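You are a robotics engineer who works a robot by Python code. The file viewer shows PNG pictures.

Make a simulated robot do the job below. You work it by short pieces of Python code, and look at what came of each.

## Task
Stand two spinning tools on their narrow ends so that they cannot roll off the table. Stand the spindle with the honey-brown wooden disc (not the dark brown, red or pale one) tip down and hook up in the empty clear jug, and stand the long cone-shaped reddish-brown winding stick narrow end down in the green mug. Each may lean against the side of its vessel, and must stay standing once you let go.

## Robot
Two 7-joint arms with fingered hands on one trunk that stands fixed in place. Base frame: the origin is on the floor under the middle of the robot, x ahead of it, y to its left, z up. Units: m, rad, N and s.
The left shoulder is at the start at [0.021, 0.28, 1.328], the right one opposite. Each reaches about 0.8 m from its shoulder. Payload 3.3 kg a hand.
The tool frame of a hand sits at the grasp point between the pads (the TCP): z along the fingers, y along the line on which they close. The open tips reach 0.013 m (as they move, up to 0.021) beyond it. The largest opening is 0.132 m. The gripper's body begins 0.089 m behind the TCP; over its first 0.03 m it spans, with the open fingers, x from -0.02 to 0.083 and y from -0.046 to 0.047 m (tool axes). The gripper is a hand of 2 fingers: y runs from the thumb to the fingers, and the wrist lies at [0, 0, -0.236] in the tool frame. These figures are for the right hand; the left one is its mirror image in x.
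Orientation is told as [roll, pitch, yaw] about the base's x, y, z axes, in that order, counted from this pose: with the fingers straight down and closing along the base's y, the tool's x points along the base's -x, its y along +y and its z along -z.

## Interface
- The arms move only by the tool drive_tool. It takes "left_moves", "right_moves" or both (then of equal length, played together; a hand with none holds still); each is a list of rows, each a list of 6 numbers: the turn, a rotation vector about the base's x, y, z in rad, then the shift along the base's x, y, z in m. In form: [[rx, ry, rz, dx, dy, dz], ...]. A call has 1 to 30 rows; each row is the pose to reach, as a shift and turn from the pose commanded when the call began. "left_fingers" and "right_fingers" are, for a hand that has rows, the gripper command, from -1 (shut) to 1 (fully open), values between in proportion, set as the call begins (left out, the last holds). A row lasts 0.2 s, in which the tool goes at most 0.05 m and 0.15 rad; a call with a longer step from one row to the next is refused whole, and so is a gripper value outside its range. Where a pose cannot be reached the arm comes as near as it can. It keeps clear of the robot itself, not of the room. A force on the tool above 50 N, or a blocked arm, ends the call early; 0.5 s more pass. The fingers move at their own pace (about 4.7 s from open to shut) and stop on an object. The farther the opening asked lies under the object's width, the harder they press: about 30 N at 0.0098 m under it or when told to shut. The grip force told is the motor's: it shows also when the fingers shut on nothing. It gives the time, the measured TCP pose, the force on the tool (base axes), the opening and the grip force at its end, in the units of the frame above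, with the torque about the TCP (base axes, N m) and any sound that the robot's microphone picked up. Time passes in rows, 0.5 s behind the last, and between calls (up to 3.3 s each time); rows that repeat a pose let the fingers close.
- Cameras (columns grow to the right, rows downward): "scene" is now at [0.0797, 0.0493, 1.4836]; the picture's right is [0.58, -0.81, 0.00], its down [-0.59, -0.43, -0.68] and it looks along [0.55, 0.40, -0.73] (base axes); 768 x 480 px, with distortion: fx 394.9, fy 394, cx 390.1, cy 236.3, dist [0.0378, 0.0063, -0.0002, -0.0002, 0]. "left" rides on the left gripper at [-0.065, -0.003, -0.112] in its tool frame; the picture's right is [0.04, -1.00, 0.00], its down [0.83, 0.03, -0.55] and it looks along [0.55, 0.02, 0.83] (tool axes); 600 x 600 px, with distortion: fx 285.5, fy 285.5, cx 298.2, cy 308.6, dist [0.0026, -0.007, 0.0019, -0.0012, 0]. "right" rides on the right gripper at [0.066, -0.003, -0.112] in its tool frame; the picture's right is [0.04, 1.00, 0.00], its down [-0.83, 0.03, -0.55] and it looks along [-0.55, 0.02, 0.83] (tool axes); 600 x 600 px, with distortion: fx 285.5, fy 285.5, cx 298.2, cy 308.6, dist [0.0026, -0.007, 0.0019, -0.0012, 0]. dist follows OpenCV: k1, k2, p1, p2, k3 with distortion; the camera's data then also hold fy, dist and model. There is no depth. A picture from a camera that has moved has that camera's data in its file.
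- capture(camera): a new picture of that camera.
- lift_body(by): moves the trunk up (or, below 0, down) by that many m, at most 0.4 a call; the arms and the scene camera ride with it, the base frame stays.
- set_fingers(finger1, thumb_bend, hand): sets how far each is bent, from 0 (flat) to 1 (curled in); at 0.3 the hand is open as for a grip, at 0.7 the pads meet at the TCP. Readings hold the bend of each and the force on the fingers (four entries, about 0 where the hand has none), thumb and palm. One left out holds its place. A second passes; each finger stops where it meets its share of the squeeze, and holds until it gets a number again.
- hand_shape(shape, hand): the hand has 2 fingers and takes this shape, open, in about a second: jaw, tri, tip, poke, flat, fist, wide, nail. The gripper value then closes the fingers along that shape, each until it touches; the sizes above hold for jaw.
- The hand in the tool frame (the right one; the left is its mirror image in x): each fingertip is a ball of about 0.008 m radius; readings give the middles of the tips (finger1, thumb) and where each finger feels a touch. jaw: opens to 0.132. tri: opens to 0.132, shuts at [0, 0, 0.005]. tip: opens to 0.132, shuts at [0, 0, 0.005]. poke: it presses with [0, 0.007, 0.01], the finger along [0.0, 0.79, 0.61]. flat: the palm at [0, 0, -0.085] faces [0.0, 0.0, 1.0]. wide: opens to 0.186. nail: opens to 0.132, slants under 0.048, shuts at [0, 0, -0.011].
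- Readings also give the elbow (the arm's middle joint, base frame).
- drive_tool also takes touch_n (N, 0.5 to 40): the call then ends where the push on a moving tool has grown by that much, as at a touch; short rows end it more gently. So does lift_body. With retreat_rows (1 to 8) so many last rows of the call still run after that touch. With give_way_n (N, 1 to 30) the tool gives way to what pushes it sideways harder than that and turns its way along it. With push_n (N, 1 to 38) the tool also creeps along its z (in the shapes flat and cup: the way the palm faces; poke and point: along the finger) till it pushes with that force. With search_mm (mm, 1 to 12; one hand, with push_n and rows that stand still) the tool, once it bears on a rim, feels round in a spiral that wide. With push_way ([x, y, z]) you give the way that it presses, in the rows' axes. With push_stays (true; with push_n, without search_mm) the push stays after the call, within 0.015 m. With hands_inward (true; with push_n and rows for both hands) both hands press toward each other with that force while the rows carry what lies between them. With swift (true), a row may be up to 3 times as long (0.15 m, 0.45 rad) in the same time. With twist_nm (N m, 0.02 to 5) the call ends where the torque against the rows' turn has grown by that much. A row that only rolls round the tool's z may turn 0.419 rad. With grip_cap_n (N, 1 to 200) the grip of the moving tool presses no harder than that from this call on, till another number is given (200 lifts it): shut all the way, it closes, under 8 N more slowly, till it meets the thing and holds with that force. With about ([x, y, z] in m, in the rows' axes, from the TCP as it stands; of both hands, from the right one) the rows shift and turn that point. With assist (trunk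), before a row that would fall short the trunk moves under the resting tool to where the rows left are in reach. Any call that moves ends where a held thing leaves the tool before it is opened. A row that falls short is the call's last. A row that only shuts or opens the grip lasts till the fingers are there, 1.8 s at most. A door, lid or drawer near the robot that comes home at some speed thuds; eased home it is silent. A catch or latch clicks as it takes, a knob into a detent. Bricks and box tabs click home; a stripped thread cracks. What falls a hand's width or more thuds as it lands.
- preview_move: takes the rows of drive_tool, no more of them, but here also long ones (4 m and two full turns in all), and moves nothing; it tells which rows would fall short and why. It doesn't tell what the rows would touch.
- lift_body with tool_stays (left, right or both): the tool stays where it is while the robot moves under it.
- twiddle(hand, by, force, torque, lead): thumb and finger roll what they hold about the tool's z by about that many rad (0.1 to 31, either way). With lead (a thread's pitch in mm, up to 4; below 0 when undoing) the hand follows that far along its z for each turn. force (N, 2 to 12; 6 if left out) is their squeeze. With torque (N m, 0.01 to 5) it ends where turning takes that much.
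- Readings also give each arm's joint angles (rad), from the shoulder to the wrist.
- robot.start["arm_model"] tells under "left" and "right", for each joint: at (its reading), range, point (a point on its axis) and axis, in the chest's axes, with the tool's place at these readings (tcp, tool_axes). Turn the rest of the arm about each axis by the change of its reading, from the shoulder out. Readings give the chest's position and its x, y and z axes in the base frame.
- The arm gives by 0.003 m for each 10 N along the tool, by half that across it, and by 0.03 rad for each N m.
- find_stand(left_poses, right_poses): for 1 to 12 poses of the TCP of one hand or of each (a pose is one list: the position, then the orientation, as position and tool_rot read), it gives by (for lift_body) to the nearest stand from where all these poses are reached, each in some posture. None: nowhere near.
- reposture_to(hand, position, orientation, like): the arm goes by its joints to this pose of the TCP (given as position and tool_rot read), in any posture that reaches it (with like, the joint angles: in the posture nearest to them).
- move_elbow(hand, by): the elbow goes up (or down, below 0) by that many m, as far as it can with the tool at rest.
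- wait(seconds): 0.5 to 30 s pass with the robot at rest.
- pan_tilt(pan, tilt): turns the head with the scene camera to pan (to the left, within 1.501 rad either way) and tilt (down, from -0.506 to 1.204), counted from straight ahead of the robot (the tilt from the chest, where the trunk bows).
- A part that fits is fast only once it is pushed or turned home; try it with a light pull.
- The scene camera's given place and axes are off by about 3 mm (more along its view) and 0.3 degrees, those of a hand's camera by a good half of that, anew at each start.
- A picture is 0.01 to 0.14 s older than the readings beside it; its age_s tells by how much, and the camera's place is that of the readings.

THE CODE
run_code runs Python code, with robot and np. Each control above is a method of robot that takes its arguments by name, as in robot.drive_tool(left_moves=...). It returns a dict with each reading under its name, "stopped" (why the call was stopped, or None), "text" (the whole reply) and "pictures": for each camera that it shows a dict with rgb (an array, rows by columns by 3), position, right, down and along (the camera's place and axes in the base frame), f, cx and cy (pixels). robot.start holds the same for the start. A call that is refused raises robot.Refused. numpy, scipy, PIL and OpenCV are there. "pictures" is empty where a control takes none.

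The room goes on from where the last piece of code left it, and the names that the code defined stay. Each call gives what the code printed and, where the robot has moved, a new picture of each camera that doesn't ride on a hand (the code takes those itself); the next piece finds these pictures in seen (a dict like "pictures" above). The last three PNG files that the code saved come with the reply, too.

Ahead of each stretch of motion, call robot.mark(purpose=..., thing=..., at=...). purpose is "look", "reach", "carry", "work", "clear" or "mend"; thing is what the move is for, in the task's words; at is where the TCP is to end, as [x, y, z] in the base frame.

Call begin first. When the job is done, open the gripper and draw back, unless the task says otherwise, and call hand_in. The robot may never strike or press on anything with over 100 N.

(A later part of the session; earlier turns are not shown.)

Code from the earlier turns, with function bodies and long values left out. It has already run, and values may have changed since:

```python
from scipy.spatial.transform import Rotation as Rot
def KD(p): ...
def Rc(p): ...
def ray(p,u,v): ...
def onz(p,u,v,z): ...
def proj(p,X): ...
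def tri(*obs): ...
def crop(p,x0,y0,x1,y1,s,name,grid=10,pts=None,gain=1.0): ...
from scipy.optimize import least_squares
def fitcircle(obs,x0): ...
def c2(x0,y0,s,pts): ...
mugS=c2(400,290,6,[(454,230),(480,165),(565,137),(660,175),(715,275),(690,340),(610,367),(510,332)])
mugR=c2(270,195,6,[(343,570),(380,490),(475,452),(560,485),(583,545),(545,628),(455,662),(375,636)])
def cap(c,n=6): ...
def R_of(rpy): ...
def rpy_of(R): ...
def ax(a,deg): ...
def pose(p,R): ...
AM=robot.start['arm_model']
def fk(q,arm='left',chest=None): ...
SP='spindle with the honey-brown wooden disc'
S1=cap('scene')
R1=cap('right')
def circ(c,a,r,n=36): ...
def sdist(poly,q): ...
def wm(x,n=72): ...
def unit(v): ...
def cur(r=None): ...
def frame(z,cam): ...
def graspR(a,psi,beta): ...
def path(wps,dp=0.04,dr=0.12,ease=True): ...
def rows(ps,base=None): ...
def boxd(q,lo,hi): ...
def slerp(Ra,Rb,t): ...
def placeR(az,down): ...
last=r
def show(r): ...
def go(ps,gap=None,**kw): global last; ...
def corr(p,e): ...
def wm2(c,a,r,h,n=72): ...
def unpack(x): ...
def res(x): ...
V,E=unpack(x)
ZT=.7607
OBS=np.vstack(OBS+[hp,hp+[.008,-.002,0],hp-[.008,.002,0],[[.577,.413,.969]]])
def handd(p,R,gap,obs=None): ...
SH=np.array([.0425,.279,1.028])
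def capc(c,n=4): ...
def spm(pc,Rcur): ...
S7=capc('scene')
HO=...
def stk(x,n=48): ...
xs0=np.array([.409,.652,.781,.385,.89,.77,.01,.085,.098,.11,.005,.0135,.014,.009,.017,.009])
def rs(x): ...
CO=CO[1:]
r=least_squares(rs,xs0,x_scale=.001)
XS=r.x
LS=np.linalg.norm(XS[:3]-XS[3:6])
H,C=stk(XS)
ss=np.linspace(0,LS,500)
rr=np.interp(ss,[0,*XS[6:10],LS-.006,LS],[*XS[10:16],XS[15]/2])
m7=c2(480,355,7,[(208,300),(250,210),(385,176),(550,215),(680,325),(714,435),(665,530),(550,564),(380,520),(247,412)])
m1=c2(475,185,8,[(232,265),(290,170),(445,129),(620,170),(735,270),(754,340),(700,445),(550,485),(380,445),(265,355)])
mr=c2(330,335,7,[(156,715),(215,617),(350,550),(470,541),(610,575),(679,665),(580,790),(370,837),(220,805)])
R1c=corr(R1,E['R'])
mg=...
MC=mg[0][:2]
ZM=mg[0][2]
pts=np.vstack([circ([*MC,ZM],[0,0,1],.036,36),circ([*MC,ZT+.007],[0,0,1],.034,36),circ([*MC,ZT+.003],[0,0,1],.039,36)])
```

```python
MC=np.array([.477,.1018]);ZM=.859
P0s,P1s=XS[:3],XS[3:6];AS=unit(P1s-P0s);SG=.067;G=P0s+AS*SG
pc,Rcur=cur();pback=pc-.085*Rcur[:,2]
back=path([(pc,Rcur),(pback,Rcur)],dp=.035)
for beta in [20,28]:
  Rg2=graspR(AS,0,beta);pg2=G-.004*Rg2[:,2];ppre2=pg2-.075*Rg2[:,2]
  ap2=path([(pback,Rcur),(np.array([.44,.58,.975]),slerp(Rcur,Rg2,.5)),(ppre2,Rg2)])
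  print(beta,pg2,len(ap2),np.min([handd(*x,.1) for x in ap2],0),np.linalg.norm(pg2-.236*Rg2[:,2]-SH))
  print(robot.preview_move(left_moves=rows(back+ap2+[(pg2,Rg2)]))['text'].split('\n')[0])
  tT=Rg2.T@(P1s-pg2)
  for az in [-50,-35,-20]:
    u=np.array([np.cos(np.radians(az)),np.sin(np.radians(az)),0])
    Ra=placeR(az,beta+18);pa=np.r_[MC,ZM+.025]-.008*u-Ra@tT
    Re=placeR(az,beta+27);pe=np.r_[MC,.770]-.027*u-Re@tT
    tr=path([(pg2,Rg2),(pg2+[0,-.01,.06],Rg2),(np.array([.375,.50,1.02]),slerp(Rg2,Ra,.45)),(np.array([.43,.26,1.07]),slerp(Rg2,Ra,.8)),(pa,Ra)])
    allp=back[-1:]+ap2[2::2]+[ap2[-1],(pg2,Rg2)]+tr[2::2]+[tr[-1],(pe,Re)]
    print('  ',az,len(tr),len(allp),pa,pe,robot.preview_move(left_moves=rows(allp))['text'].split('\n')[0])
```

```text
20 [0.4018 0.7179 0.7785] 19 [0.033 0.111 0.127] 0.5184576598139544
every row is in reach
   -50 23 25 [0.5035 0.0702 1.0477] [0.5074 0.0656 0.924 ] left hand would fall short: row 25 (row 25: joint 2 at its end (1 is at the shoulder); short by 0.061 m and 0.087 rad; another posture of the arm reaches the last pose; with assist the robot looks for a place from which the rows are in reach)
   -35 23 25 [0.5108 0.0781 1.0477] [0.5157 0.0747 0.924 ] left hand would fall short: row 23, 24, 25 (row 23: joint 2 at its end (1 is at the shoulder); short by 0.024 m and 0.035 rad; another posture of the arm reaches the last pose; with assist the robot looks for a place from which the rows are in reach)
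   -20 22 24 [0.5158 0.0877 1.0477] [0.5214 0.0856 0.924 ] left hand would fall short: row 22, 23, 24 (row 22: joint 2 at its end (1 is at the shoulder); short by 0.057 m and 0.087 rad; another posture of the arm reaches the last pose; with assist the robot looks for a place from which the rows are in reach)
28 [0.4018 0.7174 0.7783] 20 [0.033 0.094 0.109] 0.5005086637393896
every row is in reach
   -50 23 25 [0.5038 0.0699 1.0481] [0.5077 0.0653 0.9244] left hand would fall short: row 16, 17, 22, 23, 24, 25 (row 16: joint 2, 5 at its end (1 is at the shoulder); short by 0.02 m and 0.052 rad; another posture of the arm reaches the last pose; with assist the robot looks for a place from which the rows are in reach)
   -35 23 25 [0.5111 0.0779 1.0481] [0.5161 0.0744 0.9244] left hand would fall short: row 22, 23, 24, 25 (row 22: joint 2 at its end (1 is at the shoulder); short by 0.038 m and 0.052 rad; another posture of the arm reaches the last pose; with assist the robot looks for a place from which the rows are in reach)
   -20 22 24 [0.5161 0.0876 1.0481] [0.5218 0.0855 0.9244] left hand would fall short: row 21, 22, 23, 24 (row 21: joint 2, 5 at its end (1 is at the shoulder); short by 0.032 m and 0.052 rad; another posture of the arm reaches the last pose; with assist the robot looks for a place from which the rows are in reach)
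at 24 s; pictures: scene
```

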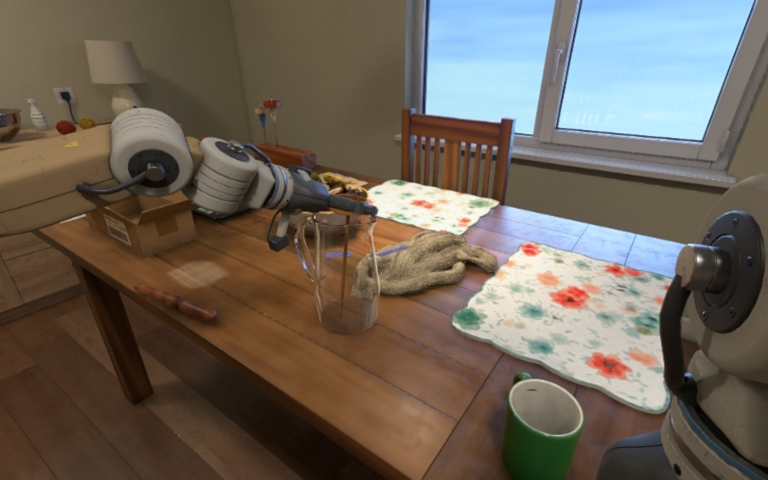

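```python
def azv(az): return np.array([np.cos(np.radians(az)),np.sin(np.radians(az)),0])
def leanR(az,beta,laz,lean): return ax(np.cross([0,0,1],azv(laz)),lean)@placeR(az,beta)
for beta in [12,20]:
  Rg2=graspR(AS,0,beta);pg2=G-.004*Rg2[:,2];ppre2=pg2-.075*Rg2[:,2]
  ap2=path([(pback,Rcur),(np.array([.44,.58,.975]),slerp(Rcur,Rg2,.5)),(ppre2,Rg2)])
  print(beta,pg2,len(ap2),np.min([handd(*x,.1) for x in ap2],0),np.linalg.norm(pg2-.236*Rg2[:,2]-SH))
  print(robot.preview_move(left_moves=rows(back+ap2+[(pg2,Rg2)]))['text'].split('\n')[0])
  tT=Rg2.T@(P1s-pg2)
  for az,laz in [(-50,-50),(-60,-60),(-70,-70),(-80,-80),(-90,-90),(-60,-30),(-70,-40),(-70,-10),(-80,-30),(-60,0)]:
    u=azv(laz)
    Ra=leanR(az,beta,laz,18);pa=np.r_[MC,ZM+.025]-.008*u-Ra@tT
    Re=leanR(az,beta,laz,28);pe=np.r_[MC,.768]-.027*u-Re@tT
    tr=path([(pg2,Rg2),(pg2+[0,-.01,.06],Rg2),(np.array([.375,.47,1.02]),slerp(Rg2,Ra,.4)),(np.array([.43,.24,1.07]),slerp(Rg2,Ra,.8)),(pa,Ra)])
    allp=back[-1:]+ap2[2::2]+[ap2[-1],(pg2,Rg2)]+tr[2::2]+[tr[-1],((pa+pe)/2,slerp(Ra,Re,.5)),(pe,Re)]
    print('  ',az,laz,len(tr),len(allp),pe-.236*Re[:,2],robot.preview_move(left_moves=rows(allp))['text'].split('\n')[0][:150])
```

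```text
12 [0.4017 0.7184 0.7786] 18 [0.033 0.128 0.148] 0.5389871615674542
every row is in reach
   -50 -50 23 25 [0.3926 0.2023 1.072 ] every row is in reach
   -60 -60 23 25 [0.4114 0.2155 1.072 ] left hand would fall short: row 14, 15 (row 14: joint 2 at its end (1 is at the shoulder); short by 0.02 m and 0.035 rad; another posture of the arm r
   -70 -70 23 25 [0.4321 0.2251 1.072 ] left hand would fall short: row 14, 15, 16, 17 (row 14: joint 2 at its end (1 is at the shoulder); short by 0.038 m and 0.052 rad; another posture of 
   -80 -80 23 25 [0.4542 0.231  1.072 ] left hand would fall short: row 18, 19, 20, 21, 22, 23, 24, 25 (row 18: joint 2, 5 at its end (1 is at the shoulder); short by 0.029 m and 0.052 rad; 
   -90 -90 23 25 [0.477 0.233 1.072] left hand would fall short: row 25 (row 25: joint 2 at its end (1 is at the shoulder); short by 0.042 m and 0.07 rad; another posture of the arm reach
   -60 -30 22 24 [0.4461 0.2552 1.0572] left hand would fall short: row 16, 17, 18, 19, 20, 21, 22, 23, 24 (row 16: joint 2, 5 at its end (1 is at the shoulder); short by 0.031 m and 0.07 ra
   -70 -40 23 25 [0.4732 0.2582 1.0572] left hand would fall short: row 14, 15, 16, 17, 18, 19 (row 14: joint 2 at its end (1 is at the shoulder); short by 0.048 m and 0.087 rad; another pos
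   -70 -10 22 24 [0.4851 0.3068 1.0169] every row is in reach
   -80 -30 22 24 [0.5174 0.2861 1.0326] every row is in reach
   -60 0 22 24 [0.4494 0.3051 1.0169] left hand would fall short: row 17, 18 (row 17: joint 2, 5 at its end (1 is at the shoulder); short by 0.021 m and 0.052 rad; another posture of the a
20 [0.4018 0.7179 0.7785] 19 [0.033 0.111 0.127] 0.5184576598139544
every row is in reach
   -50 -50 23 26 [0.4076 0.1845 1.0961] left hand would fall short: row 25, 26 (row 25: joint 2 at its end (1 is at the shoulder); short by 0.01 m and 0.017 rad; another posture of the arm r
   -60 -60 23 26 [0.423  0.1953 1.0961] left hand would fall short: row 16, 17, 26 (row 16: joint 2, 5 at its end (1 is at the shoulder); short by 0.04 m and 0.07 rad; another posture of the
   -70 -70 23 26 [0.4401 0.2033 1.0961] left hand would fall short: row 16, 17, 18, 25, 26 (row 16: joint 2, 5 at its end (1 is at the shoulder); short by 0.077 m and 0.157 rad; another post
   -80 -80 23 26 [0.4582 0.2081 1.0961] left hand would fall short: row 15, 16, 17, 18, 19, 20, 25, 26 (row 15: joint 2, 5 at its end (1 is at the shoulder); short by 0.01 m and 0.017 rad; a
   -90 -90 23 26 [0.477  0.2098 1.0961] left hand would fall short: row 15, 16, 17, 18, 19, 20, 21, 22, 23, 24, 25, 26 (row 15: joint 2, 5 at its end (1 is at the shoulder); short by 0.026 m
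   -60 -30 22 25 [0.463  0.2401 1.0819] left hand would fall short: row 15, 16, 17, 18 (row 15: joint 2, 5 at its end (1 is at the shoulder); short by 0.03 m and 0.052 rad; another posture o
   -70 -40 23 26 [0.4872 0.2404 1.0819] left hand would fall short: row 15, 16, 17, 18, 19, 20, 25, 26 (row 15: joint 2, 5 at its end (1 is at the shoulder); short by 0.036 m and 0.07 rad; a
   -70 -10 22 25 [0.5026 0.2956 1.0431] left hand would fall short: row 15, 16, 17, 18, 19, 20, 21, 22, 23, 24, 25 (row 15: joint 2 at its end (1 is at the shoulder); short by 0.064 m and 0.
   -80 -30 22 25 [0.5315 0.2698 1.0583] left hand would fall short: row 15, 16, 17, 18, 19, 20, 21, 22, 23, 24, 25 (row 15: joint 2, 5 at its end (1 is at the shoulder); short by 0.06 m and 
   -60 0 22 25 [0.4686 0.2971 1.0431] left hand would fall short: row 15, 16, 17, 18, 19, 20 (row 15: joint 2, 5 at its end (1 is at the shoulder); short by 0.049 m and 0.105 rad; another
at 24 s; pictures: scene
```

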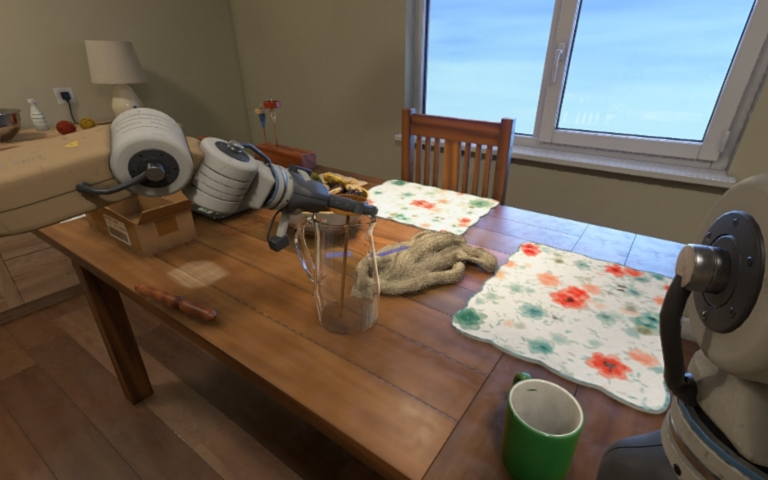

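```python
from scipy.optimize import minimize
def chest(): return (np.array(last['chest position']),np.array(last['chest axes']).T)
CH=chest();RNG=np.array(AM['left']['range']);RNG[3,0]=.26
qc=np.array(last['left_joint angles']);t_,R_,_,_=fk(qc,'left',CH);OFF=cur()[0]-t_;print('model off',OFF)
def perr(q,p,R):
    t,Rt,pts,axs=fk(q,'left',CH);return np.r_[t+OFF-p,.3*Rot.from_matrix(Rt@R.T).as_rotvec()]
def pjac(q):
    t,Rt,pts,axs=fk(q,'left',CH);return np.vstack([np.cross(axs,t-pts).T,.3*axs.T])
def ikm(p,R,q0):
    r=least_squares(lambda q:np.r_[perr(q,p,R),1e-3*(q-q0)],q0,jac=lambda q:np.vstack([pjac(q),1e-3*np.eye(7)]));q=r.x
    Jm=np.vstack([np.c_[np.eye(7),-np.ones(7)],np.c_[-np.eye(7),-np.ones(7)]])
    m=min((q-RNG[:,0]).min(),(RNG[:,1]-q).min())
    r=minimize(lambda x:-x[7],np.r_[q,m],jac=lambda x:np.r_[np.zeros(7),-1],method='SLSQP',constraints=[{'type':'eq','fun':lambda x:perr(x[:7],p,R),'jac':lambda x:np.c_[pjac(x[:7]),np.zeros(6)]},{'type':'ineq','fun':lambda x:np.r_[x[:7]-RNG[:,0],RNG[:,1]-x[:7]]-x[7],'jac':lambda x:Jm}],options={'maxiter':60})
    return r.x[:7],(r.x[7] if np.abs(perr(r.x[:7],p,R)).max()<1e-3 else -9)
q0=np.array([-.9,2.3,.7,1.3,-.6,.2,-.3])
for beta in [10,15,20]:
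  Rg2=graspR(AS,0,beta);pg2=G-.004*Rg2[:,2];tT=Rg2.T@(P1s-pg2)
  print('beta',beta,ikm(pg2,Rg2,np.array([-1,2.2,.35,.7,-.6,.7,-1.2])))
  for az,laz in [(-30,-30),(-40,-40),(-50,-50),(-60,-60),(-30,10),(-40,-10),(-40,20),(-50,-20),(-50,10),(-50,40),(-60,-20),(-60,10)]:
    u=azv(laz)
    Ra=leanR(az,beta,laz,15);pa=np.r_[MC,ZM+.025]-.008*u-Ra@tT
    Re=leanR(az,beta,laz,28);pe=np.r_[MC,.768]-.027*u-Re@tT
    qa,ma=ikm(pa,Ra,q0);qe,me=ikm(pe,Re,q0)
    print('  ',az,laz,round(ma,2),round(me,2),np.round(qa,2),np.round(qe,2))
```

```text
model off [ 0.0031  0.0033 -0.0044]
beta 10 (array([-0.985 ,  2.3987, -0.3874,  0.7695, -0.1364,  1.052 , -0.8322]), np.float64(0.16692332351201722))
   -30 -30 0.03 -0.07 [-0.84  2.54  1.58  2.12 -1.05 -0.37  1.07] [-1.15  2.64  1.59  2.01 -1.11 -0.43  0.95]
   -40 -40 0.14 0.01 [-0.9   2.43  1.58  2.08 -0.86 -0.23  0.79] [-1.14  2.55  1.53  1.99 -0.91 -0.3   0.7 ]
   -50 -50 0.21 0.06 [-0.95  2.36  1.56  2.01 -0.71 -0.05  0.57] [-1.09  2.5   1.42  1.95 -0.72 -0.12  0.5 ]
   -60 -60 0.23 0.08 [-0.92  2.34  1.45  1.92 -0.55  0.18  0.41] [-1.07  2.48  1.35  1.88 -0.6   0.07  0.33]
   -30 10 0.18 0.17 [-0.91  2.38  1.58  2.17 -0.91 -0.39  1.07] [-0.98  2.4   1.18  2.11 -0.53 -0.39  0.98]
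   -40 -10 0.23 0.15 [-0.92  2.33  1.53  2.08 -0.74 -0.19  0.8 ] [-1.01  2.42  1.22  1.99 -0.52 -0.17  0.77]
   -40 20 0.34 0.25 [-0.81  2.23  1.27  2.15 -0.46 -0.23  0.81] [-0.9   2.31  0.82  2.08 -0.01 -0.22  0.75]
   -50 -20 0.26 0.15 [-0.89  2.3   1.4   1.98 -0.54  0.03  0.62] [-1.01  2.42  1.16  1.88 -0.4   0.05  0.61]
   -50 10 0.35 0.23 [-0.81  2.22  1.17  2.03 -0.28  0.03  0.65] [-0.92  2.34  0.79  1.93  0.08  0.06  0.67]
   -50 40 0.4 0.22 [-0.76  2.13  0.96  2.12 -0.02 -0.05  0.59] [-0.93  2.35  0.41  2.    0.66 -0.05  0.56]
   -60 -20 0.27 0.14 [-0.88  2.29  1.27  1.85 -0.34  0.29  0.51] [-1.01  2.42  1.04  1.75 -0.2   0.31  0.52]
   -60 10 0.34 0.18 [-0.82  2.23  1.04  1.89 -0.06  0.28  0.57] [-0.97  2.38  0.67  1.77  0.33  0.31  0.65]
beta 15 (array([-0.9787,  2.3924, -0.1136,  0.7933, -0.667 ,  0.8764, -1.2122]), np.float64(0.17321457259279124))
   -30 -30 -0.01 -0.12 [-0.8   2.58  1.57  2.03 -1.08 -0.23  1.06] [-1.1   2.68  1.58  1.93 -1.15 -0.31  0.95]
   -40 -40 0.09 -0.04 [-0.85  2.48  1.57  2.   -0.92 -0.12  0.81] [-1.12  2.61  1.57  1.91 -1.02 -0.2   0.71]
   -50 -50 0.15 0.0 [-0.89  2.42  1.56  1.94 -0.8   0.05  0.59] [-1.14  2.56  1.56  1.87 -0.92 -0.06  0.5 ]
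   -60 -60 0.17 0.03 [-0.92  2.39  1.54  1.84 -0.71  0.24  0.41] [-1.13  2.54  1.51  1.8  -0.82  0.11  0.31]
   -30 10 0.15 0.15 [-0.86  2.41  1.58  2.1  -0.96 -0.25  1.07] [-1.    2.41  1.27  2.04 -0.66 -0.26  1.  ]
   -40 -10 0.18 0.11 [-0.9   2.38  1.57  2.   -0.84 -0.08  0.81] [-1.04  2.45  1.33  1.91 -0.67 -0.06  0.77]
   -40 20 0.31 0.25 [-0.84  2.25  1.39  2.09 -0.6  -0.11  0.84] [-0.9   2.31  0.91  2.03 -0.16 -0.1   0.8 ]
   -50 -20 0.22 0.11 [-0.94  2.35  1.55  1.9  -0.72  0.11  0.61] [-1.04  2.46  1.28  1.81 -0.58  0.14  0.6 ]
   -50 10 0.32 0.22 [-0.83  2.25  1.29  1.96 -0.43  0.13  0.67] [-0.93  2.35  0.89  1.87 -0.07  0.16  0.69]
   -50 40 0.41 0.26 [-0.74  2.15  1.03  2.07 -0.16  0.05  0.65] [-0.9   2.31  0.5   1.98  0.48  0.04  0.62]
   -60 -20 0.23 0.11 [-0.92  2.34  1.41  1.77 -0.53  0.36  0.48] [-1.04  2.46  1.17  1.67 -0.39  0.39  0.49]
   -60 10 0.31 0.18 [-0.84  2.25  1.16  1.83 -0.23  0.37  0.56] [-0.97  2.38  0.77  1.72  0.17  0.4   0.66]
beta 20 (array([-0.9634,  2.3771,  0.0463,  0.8458, -0.8786,  0.6738, -1.3249]), np.float64(0.18850543502543857))
   -30 -30 -0.05 -0.17 [-0.77  2.62  1.56  1.94 -1.12 -0.11  1.03] [-1.06  2.73  1.57  1.83 -1.19 -0.19  0.93]
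   -40 -40 0.03 -0.11 [-0.8   2.53  1.56  1.91 -0.98 -0.    0.81] [-1.08  2.67  1.56  1.81 -1.08 -0.09  0.71]
   -50 -50 0.09 -0.07 [-0.84  2.48  1.54  1.85 -0.87  0.14  0.6 ] [-1.09  2.63  1.55  1.78 -1.    0.03  0.51]
   -60 -60 0.11 -0.05 [-0.87  2.46  1.52  1.77 -0.79  0.32  0.41] [-1.1   2.61  1.53  1.72 -0.93  0.17  0.31]
   -30 10 0.12 0.12 [-0.83  2.45  1.57  2.01 -1.   -0.12  1.05] [-1.03  2.44  1.36  1.96 -0.77 -0.13  0.99]
   -40 -10 0.13 0.07 [-0.85  2.44  1.55  1.91 -0.9   0.04  0.81] [-1.08  2.5   1.45  1.81 -0.83  0.03  0.74]
   -40 20 0.27 0.24 [-0.88  2.29  1.51  2.   -0.75 -0.    0.83] [-0.92  2.33  1.    1.96 -0.29  0.02  0.82]
   -50 -20 0.15 0.06 [-0.89  2.41  1.54  1.81 -0.8   0.21  0.61] [-1.09  2.51  1.43  1.71 -0.77  0.21  0.55]
   -50 10 0.27 0.2 [-0.88  2.29  1.42  1.88 -0.6   0.22  0.65] [-0.95  2.37  0.99  1.81 -0.22  0.26  0.7 ]
   -50 40 0.39 0.27 [-0.76  2.18  1.14  2.   -0.31  0.15  0.67] [-0.88  2.29  0.59  1.94  0.32  0.14  0.66]
   -60 -20 0.17 0.06 [-0.93  2.4   1.5   1.68 -0.7   0.43  0.44] [-1.09  2.5   1.31  1.58 -0.61  0.45  0.43]
   -60 10 0.28 0.17 [-0.88  2.29  1.29  1.75 -0.41  0.45  0.53] [-0.98  2.4   0.87  1.66  0.01  0.49  0.64]
at 24 s; pictures: none, as the robot has not moved
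```

```python
ST='long cone-shaped reddish-brown winding stick'
BETA=18
pc,Rcur=cur();pback=pc-.08*Rcur[:,2]
Rg2=graspR(AS,0,BETA);pg2=G-.004*Rg2[:,2];ppre2=pg2-.07*Rg2[:,2]
back=path([(pc,Rcur),(pback,Rcur)],dp=.035)
ap2=path([(pback,Rcur),(np.array([.44,.58,.965]),slerp(Rcur,Rg2,.5)),(ppre2,Rg2)],dr=.13)
t=robot.preview_move(left_moves=rows(back+ap2+[(pg2,Rg2)]))['text'];print(t)
assert t.startswith('every')
robot.mark(purpose='clear',thing=SP,at=[float(v) for v in pback])
r=go(back);assert r['stopped'] is None
ap2=path([cur(),(np.array([.44,.58,.965]),slerp(Rcur,Rg2,.5)),(ppre2,Rg2)],dr=.13)
print(np.min([handd(*x,.1) for x in ap2],0))
robot.mark(purpose='reach',thing=ST,at=[float(v) for v in pg2])
r=go(ap2,gap=.044)
L8=capc('left');S8=capc('scene')
crop(L8,0,0,600,600,2,'a.png',50,pts=proj(L8,np.vstack([*stk(XS,12),G])))
crop(S8,270,160,400,345,6,'b.png',10,gain=1.3)
```

```text
every row is in reach
left fingertips at the last pose, as now bent (base frame): [[0.353, 0.714, 0.774], [0.453, 0.724, 0.774]]
stopped None
clock 25.4
left_position [0.506, 0.4759, 1.0178]
left_tool_rot [-0.009, 1.129, 3.133]
left_force [0.3, 0.8, -0.5]
left_wrist_torque [0.0, 0.03, 0.04]
left_finger_gap 0.0824
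left_finger_force 0.1
left_finger forces [0.1, 0.0, 0.0, 0.0, 0.0, 0.1]
left_fingertips [[-0.0006, 0.0498, 0.0047], [0.0006, -0.0509, 0.0053]]
left_joint angles [-0.464, 1.644, 1.143, 2.063, -1.075, -0.262, 0.496]
left_elbow [0.073, 0.5685, 1.0629]
chest position [0.0241, 0.0023, 1.029]
>> left joints allow a turn about the tool's z of: [3.491, -2.443]
[0.03  0.116 0.131]
stopped None
clock 29.1
left_position [0.4053, 0.6971, 0.8456]
left_tool_rot [0.001, -0.279, 1.675]
left_force [-0.4, -0.4, -0.4]
left_wrist_torque [0.03, -0.02, -0.01]
left_finger_gap 0.0433
left_finger_force 0.0
left_finger forces [0.0, 0.0, 0.1, 0.0, 0.1, 0.1]
left_fingertips [[-0.0003, 0.0297, 0.005], [-0.0002, -0.0308, 0.005]]
left_joint angles [-0.824, 2.445, -0.002, 0.82, -1.026, 0.803, -1.44]
left_elbow [0.2362, 0.4665, 1.1396]
chest position [0.0248, 0.0022, 1.0275]
>> left joints allow a turn about the tool's z of: [1.92, -4.712]
at 29 s; pictures: scene, a.png, b.png
```

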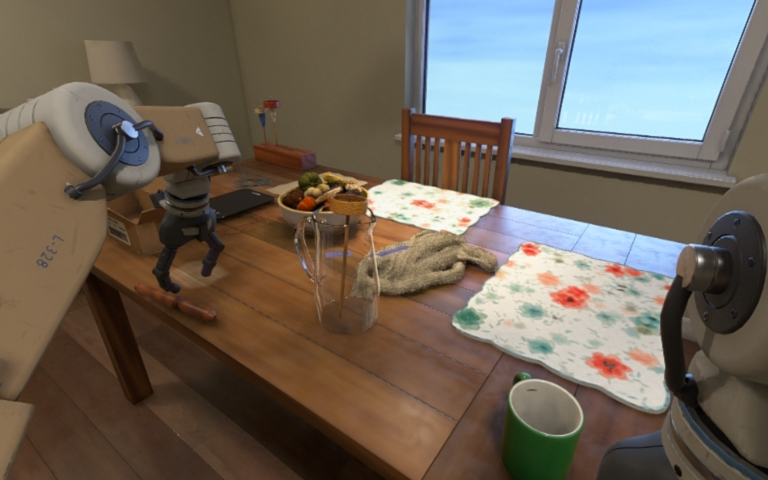

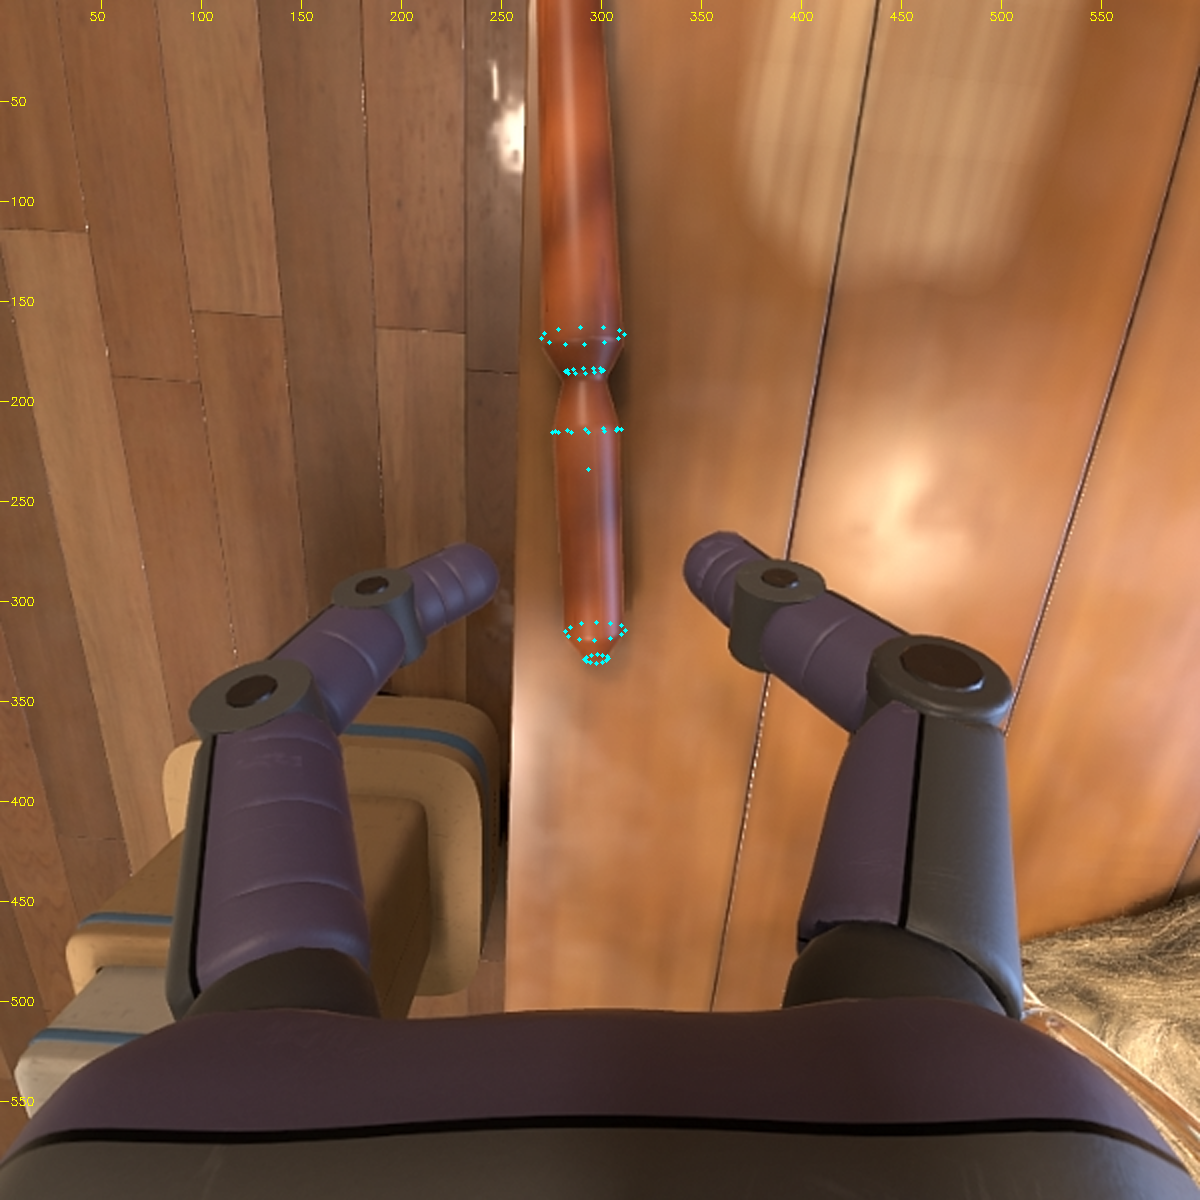

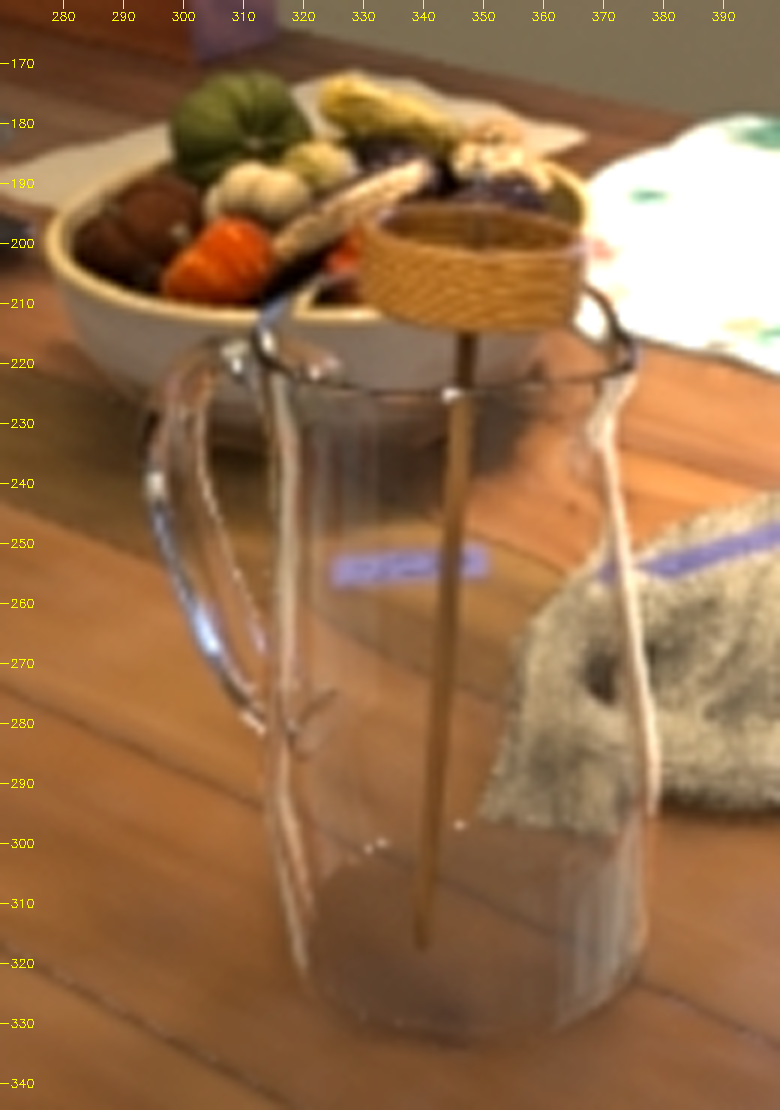

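```python
pg2=G-.003*Rg2[:,2]
r=go(path([cur(),(pg2,Rg2)],dp=.022));print(pg2)
L9=capc('left');S9=capc('scene')
pc,Rcur=cur();ft=[pc+Rcur@np.array(t) for t in last['left_fingertips']];print(Rcur.T@(G-pc),ft)
crop(L9,100,0,500,440,2,'a.png',20,pts=proj(L9,np.vstack([*stk(XS,12),G,*ft])))
crop(S9,115,235,245,335,9,'c.png',10,gain=1.3,pts=proj(S9,ft))
```

```text
stopped None
clock 30.7
left_position [0.4024, 0.7171, 0.7781]
left_tool_rot [0.0, -0.29, 1.681]
left_force [0.2, -0.3, 0.0]
left_wrist_torque [0.01, -0.01, 0.0]
left_finger_gap 0.0433
left_finger_force 0.0
left_finger forces [0.0, 0.1, 0.0, 0.1, 0.0, 0.1]
left_fingertips [[-0.0003, 0.0297, 0.005], [-0.0002, -0.0308, 0.005]]
left_joint angles [-0.995, 2.37, 0.058, 0.782, -0.88, 0.728, -1.356]
left_elbow [0.2392, 0.4839, 1.0977]
chest position [0.0248, 0.0024, 1.0275]
>> left joints allow a turn about the tool's z of: [2.618, -4.538]
[0.4017 0.7183 0.7776]
[-0.001   0.0005  0.0039] [array([0.3727, 0.7155, 0.7734]), array([0.4328, 0.7221, 0.7734])]
at 31 s; pictures: scene, a.png, c.png
```

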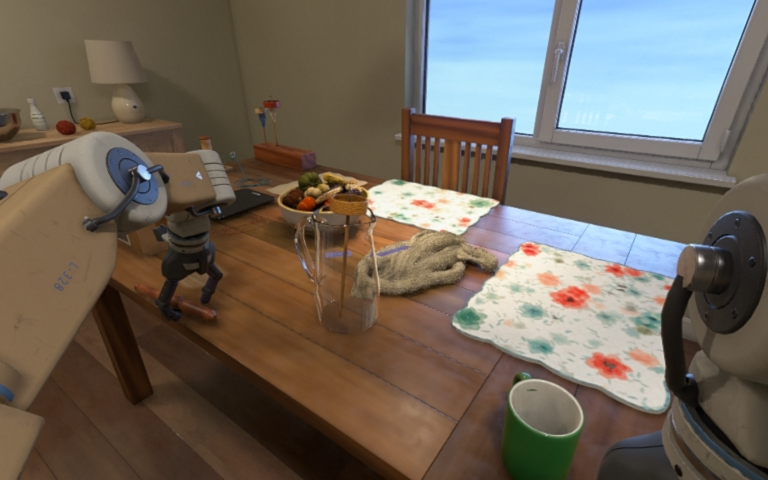

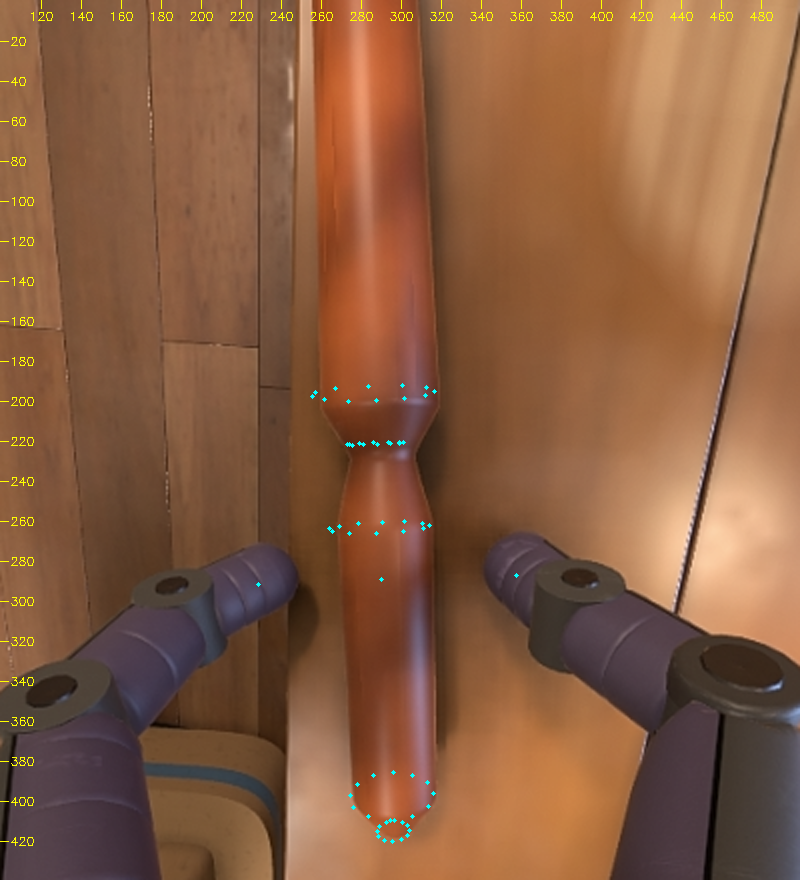

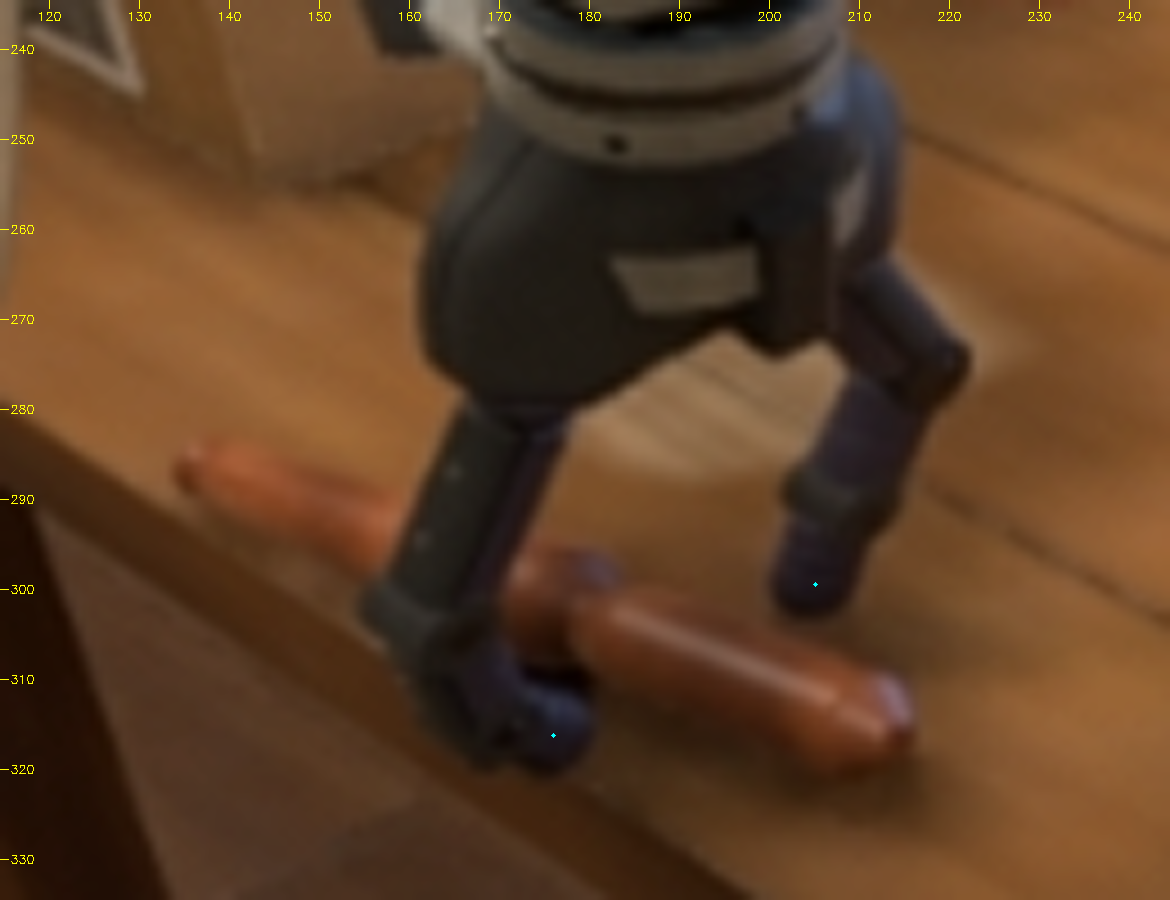

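```python
pc,Rcur=cur()
r=go([(pc,Rcur)]*2,gap=0,grip_cap_n=22)
L10=capc('left')
pc,Rcur=cur();ft=[pc+Rcur@np.array(t) for t in last['left_fingertips']];print(Rcur.T@(G-pc),ft)
crop(L10,100,0,500,440,2,'a.png',20,pts=proj(L10,np.vstack([*stk(XS,12),G,*ft])))
```

```text
stopped None
clock 32.5
left_position [0.4023, 0.7171, 0.778]
left_tool_rot [0.0, -0.29, 1.681]
left_force [0.1, 0.3, 0.7]
left_wrist_torque [0.0, -0.01, 0.02]
left_finger_gap 0.0182
left_finger_force 21.7
left_finger forces [20.4, 0.1, 0.0, 0.0, 20.4, 0.1]
left_fingertips [[0.0002, 0.0165, 0.0046], [0.0, -0.0153, 0.0044]]
left_joint angles [-0.993, 2.37, 0.058, 0.785, -0.88, 0.726, -1.356]
left_elbow [0.2406, 0.4828, 1.0964]
chest position [0.0248, 0.0024, 1.0275]
>> left_mean force: [-0.13, -0.1, -0.03]
>> left_touch: [[-0.0003, 0.0122, 0.0033], [-0.0003, -0.0097, 0.0028]]
>> left joints allow a turn about the tool's z of: [2.618, -4.538]
[-0.0011  0.0004  0.0038] [array([0.3858, 0.7164, 0.7735]), array([0.4174, 0.72  , 0.7738])]
at 33 s; pictures: scene, a.png
```

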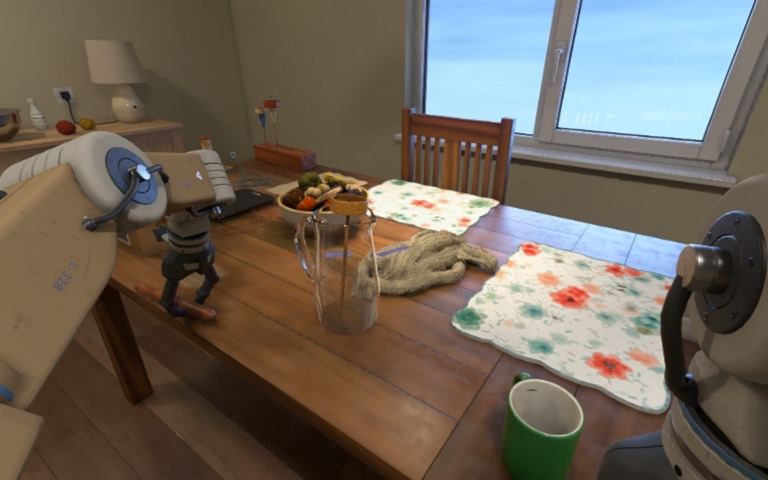

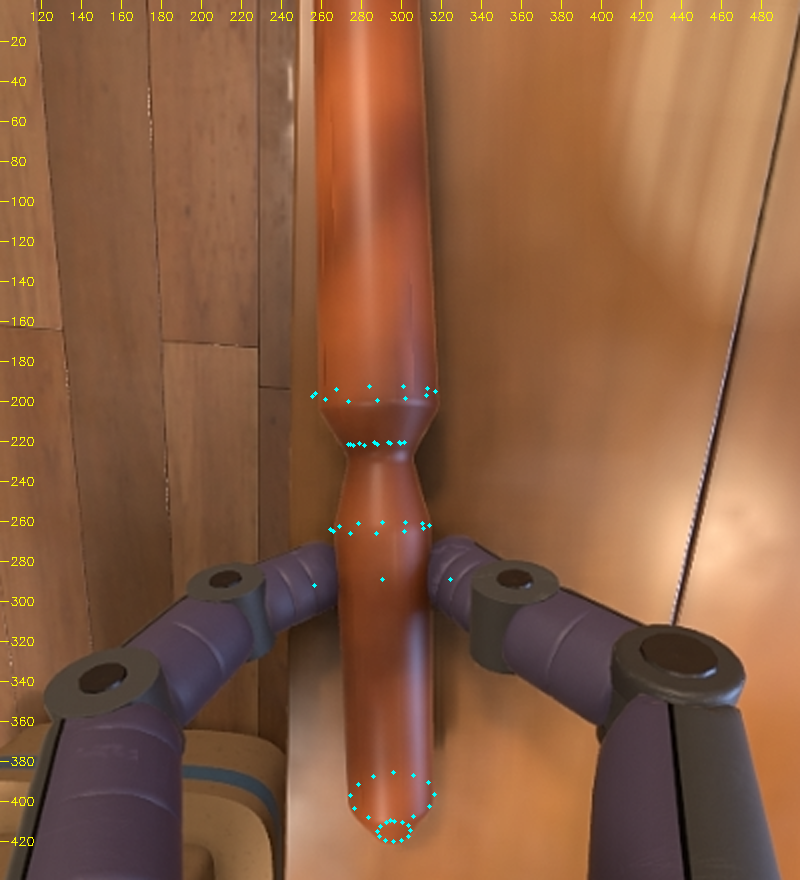

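```python
pg2,Rg2=cur();CH=chest()
tT=Rg2.T@(P1s-pg2);eT=Rg2.T@(P0s-pg2);print(tT,eT)
OBSJ=np.vstack([OBS,wm2(np.array([.586,.476,.98]),unit([-.19,0,-.98]),.032,.022,24),[[.592,.476,1.01]]])
MUG=np.vstack([circ([*MC,z],[0,0,1],.04,36) for z in np.linspace(.762,.861,12)]+[[np.r_[MC,z]+.07*azv(37) for z in [.8,.82,.84]]])
prr=np.array(last['right_position'])
RH=np.array([prr+[x_,y_,z_] for x_ in [-.08,0,.025] for y_ in [-.08,0,.083] for z_ in np.linspace(-.013,.14,8)]+[prr+[.05*np.cos(a),.05*np.sin(a),z_] for a in np.linspace(0,6.28,12) for z_ in np.linspace(.14,.33,8)])
cands={}
for az,laz in [(-45,15),(-45,25),(-38,15),(-52,15)]:
  for f1,z1 in [(.45,.97),(.55,.985),(.65,1.0)]:
    u=azv(laz)
    Ra=leanR(az,BETA,laz,16);pa=np.r_[MC,ZM+.025]-.004*u-Ra@tT
    Re=leanR(az,BETA,laz,27.5);pe=np.r_[MC,.766]-.027*u-Re@tT
    wps=[(pg2,Rg2),(pg2+[.003,-.02,.07],slerp(Rg2,Ra,.06)),(np.array([.40,.53,z1]),slerp(Rg2,Ra,f1)),(np.array([.44,.29,1.05]),slerp(Rg2,Ra,.6+.45*f1)),(pa,Ra)]
    tr=path(wps,dp=.042,dr=.11);dn=path([(pa,Ra),(pe,Re)],dp=.03,ease=False)
    q=np.array(last['left_joint angles']);ms=[]
    for p,R in tr[2::3]:
        q,m=ikm(p,R,q);ms.append(m)
    sp=np.array([p+R@(eT+(tT-eT)*s) for p,R in path(wps,dp=.01) for s in np.linspace(0,1,6)])
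    from scipy.spatial.distance import cdist
    cands[az,laz,f1]=tr
    print(az,laz,f1,len(tr),np.round(ms,2),'jug',np.min([handd(*x,.1,OBSJ) for x in tr+dn]),round(cdist(sp,OBSJ).min(),3),'mug',np.min([handd(*x,.1,MUG) for x in tr+dn]),round(cdist(sp,MUG).min(),3),'rh',np.min([handd(*x,.1,RH) for x in tr+dn]))
    print('    ',robot.preview_move(left_moves=rows(tr+dn))['text'].split('\n')[0][:150])
```

```text
[-0.1621 -0.0001  0.057 ] [ 0.0626  0.0006 -0.0173]
-45 15 0.45 21 [0.11 0.03 0.12 0.36 0.53 0.46 0.29] jug 0.044 0.102 mug 0.039 0.025 rh 0.108
     every row is in reach
-45 15 0.55 22 [0.1  0.05 0.1  0.34 0.56 0.56 0.32] jug 0.05 0.109 mug 0.039 0.025 rh 0.108
     every row is in reach
-45 15 0.65 24 [0.11 0.07 0.1  0.24 0.53 0.61 0.49 0.29] jug 0.057 0.116 mug 0.039 0.024 rh 0.108
     every row is in reach
-45 25 0.45 21 [0.11 0.04 0.11 0.36 0.56 0.5  0.33] jug 0.043 0.103 mug 0.039 0.025 rh 0.108
     every row is in reach
-45 25 0.55 22 [0.1  0.05 0.32 0.34 0.58 0.55 0.37] jug 0.05 0.109 mug 0.039 0.024 rh 0.108
     every row is in reach
-45 25 0.65 24 [0.11 0.08 0.11 0.38 0.54 0.61 0.49 0.33] jug 0.055 0.117 mug 0.039 0.024 rh 0.108
     every row is in reach
-38 15 0.45 21 [0.11 0.05 0.17 0.38 0.53 0.43 0.24] jug 0.047 0.1 mug 0.039 0.025 rh 0.098
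     every row is in reach
-38 15 0.55 22 [0.11 0.05 0.12 0.38 0.56 0.5  0.28] jug 0.055 0.107 mug 0.039 0.025 rh 0.098
     every row is in reach
-38 15 0.65 24 [0.11 0.06 0.33 0.23 0.54 0.53 0.45 0.24] jug 0.061 0.115 mug 0.039 0.024 rh 0.098
     every row is in reach
-52 15 0.45 21 [0.1  0.02 0.07 0.32 0.52 0.46 0.3 ] jug 0.042 0.104 mug 0.039 0.025 rh 0.116
     every row is in reach
-52 15 0.55 22 [0.1  0.24 0.31 0.17 0.55 0.55 0.34] jug 0.047 0.11 mug 0.039 0.024 rh 0.116
     every row is in reach
-52 15 0.65 23 [0.1  0.08 0.28 0.4  0.56 0.66 0.41] jug 0.052 0.118 mug 0.039 0.024 rh 0.116
     every row is in reach
at 33 s; pictures: scene
```

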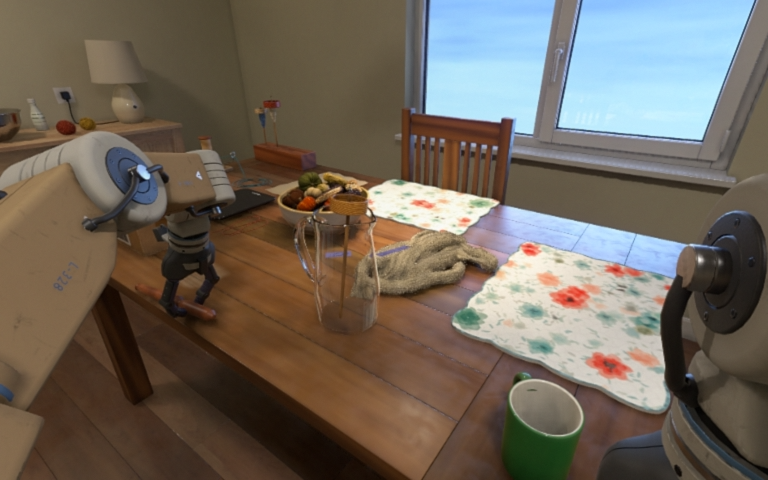

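```python
az,laz=-45,15;u=azv(laz)
Re=leanR(az,BETA,laz,27.5);pe=np.r_[MC,.768]-.027*u-Re@tT
robot.mark(purpose='carry',thing=ST,at=[float(v) for v in pe])
tr=cands[az,laz,.55]
r=go(tr);print(tr[-1][0],rpy_of(tr[-1][1]))
L11=capc('left');S11=capc('scene');R11=capc('right')
MT=(np.vstack(stk(XS,12))-pg2)@Rg2
pc,Rcur=cur();print('tip',pc+Rcur@tT)
def stm(pc,Rcur): return np.vstack([pc+MT@Rcur.T,circ([*MC,ZM],[0,0,1],.0373,24)])
crop(L11,100,0,500,440,2,'a.png',20,pts=proj(L11,pc+MT@Rcur.T))
crop(S11,470,100,680,480,3,'b.png',20,gain=1.2,pts=proj(S11,stm(pc,Rcur)))
crop(R11,300,330,470,560,4,'c.png',20,gain=1.2,pts=proj(R11,stm(pc,Rcur)))
```

```text
stopped stopped in row 4 (left hand): the held thing left the tool; the commanded pose is now the measured one
clock 33.8
left_position [0.4051, 0.6865, 0.877]
left_tool_rot [-0.028, -0.135, 1.758]
left_force [-0.7, -0.2, 0.1]
left_wrist_torque [-0.01, -0.01, 0.02]
left_finger_gap 0.001
left_finger_force 3.7
left_finger forces [0.0, 0.1, 0.1, 0.0, 0.0, 0.0]
left_fingertips [[-0.0002, 0.008, 0.0056], [-0.0003, -0.0087, 0.0053]]
left_joint angles [-0.867, 2.478, -0.147, 0.613, -0.988, 1.168, -1.431]
left_elbow [0.2422, 0.4643, 1.1321]
chest position [0.0248, 0.0024, 1.0276]
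>> left joints allow a turn about the tool's z of: [3.316, -4.538]
>> stopped in row 4 (left hand): the held thing left the tool; the commanded pose is now the measured one
[0.5159 0.1159 1.0497] [0.5086 1.0585 2.8259]
tip [0.3755 0.8521 0.8424]
at 35 s; pictures: scene, a.png, b.png, c.png
```

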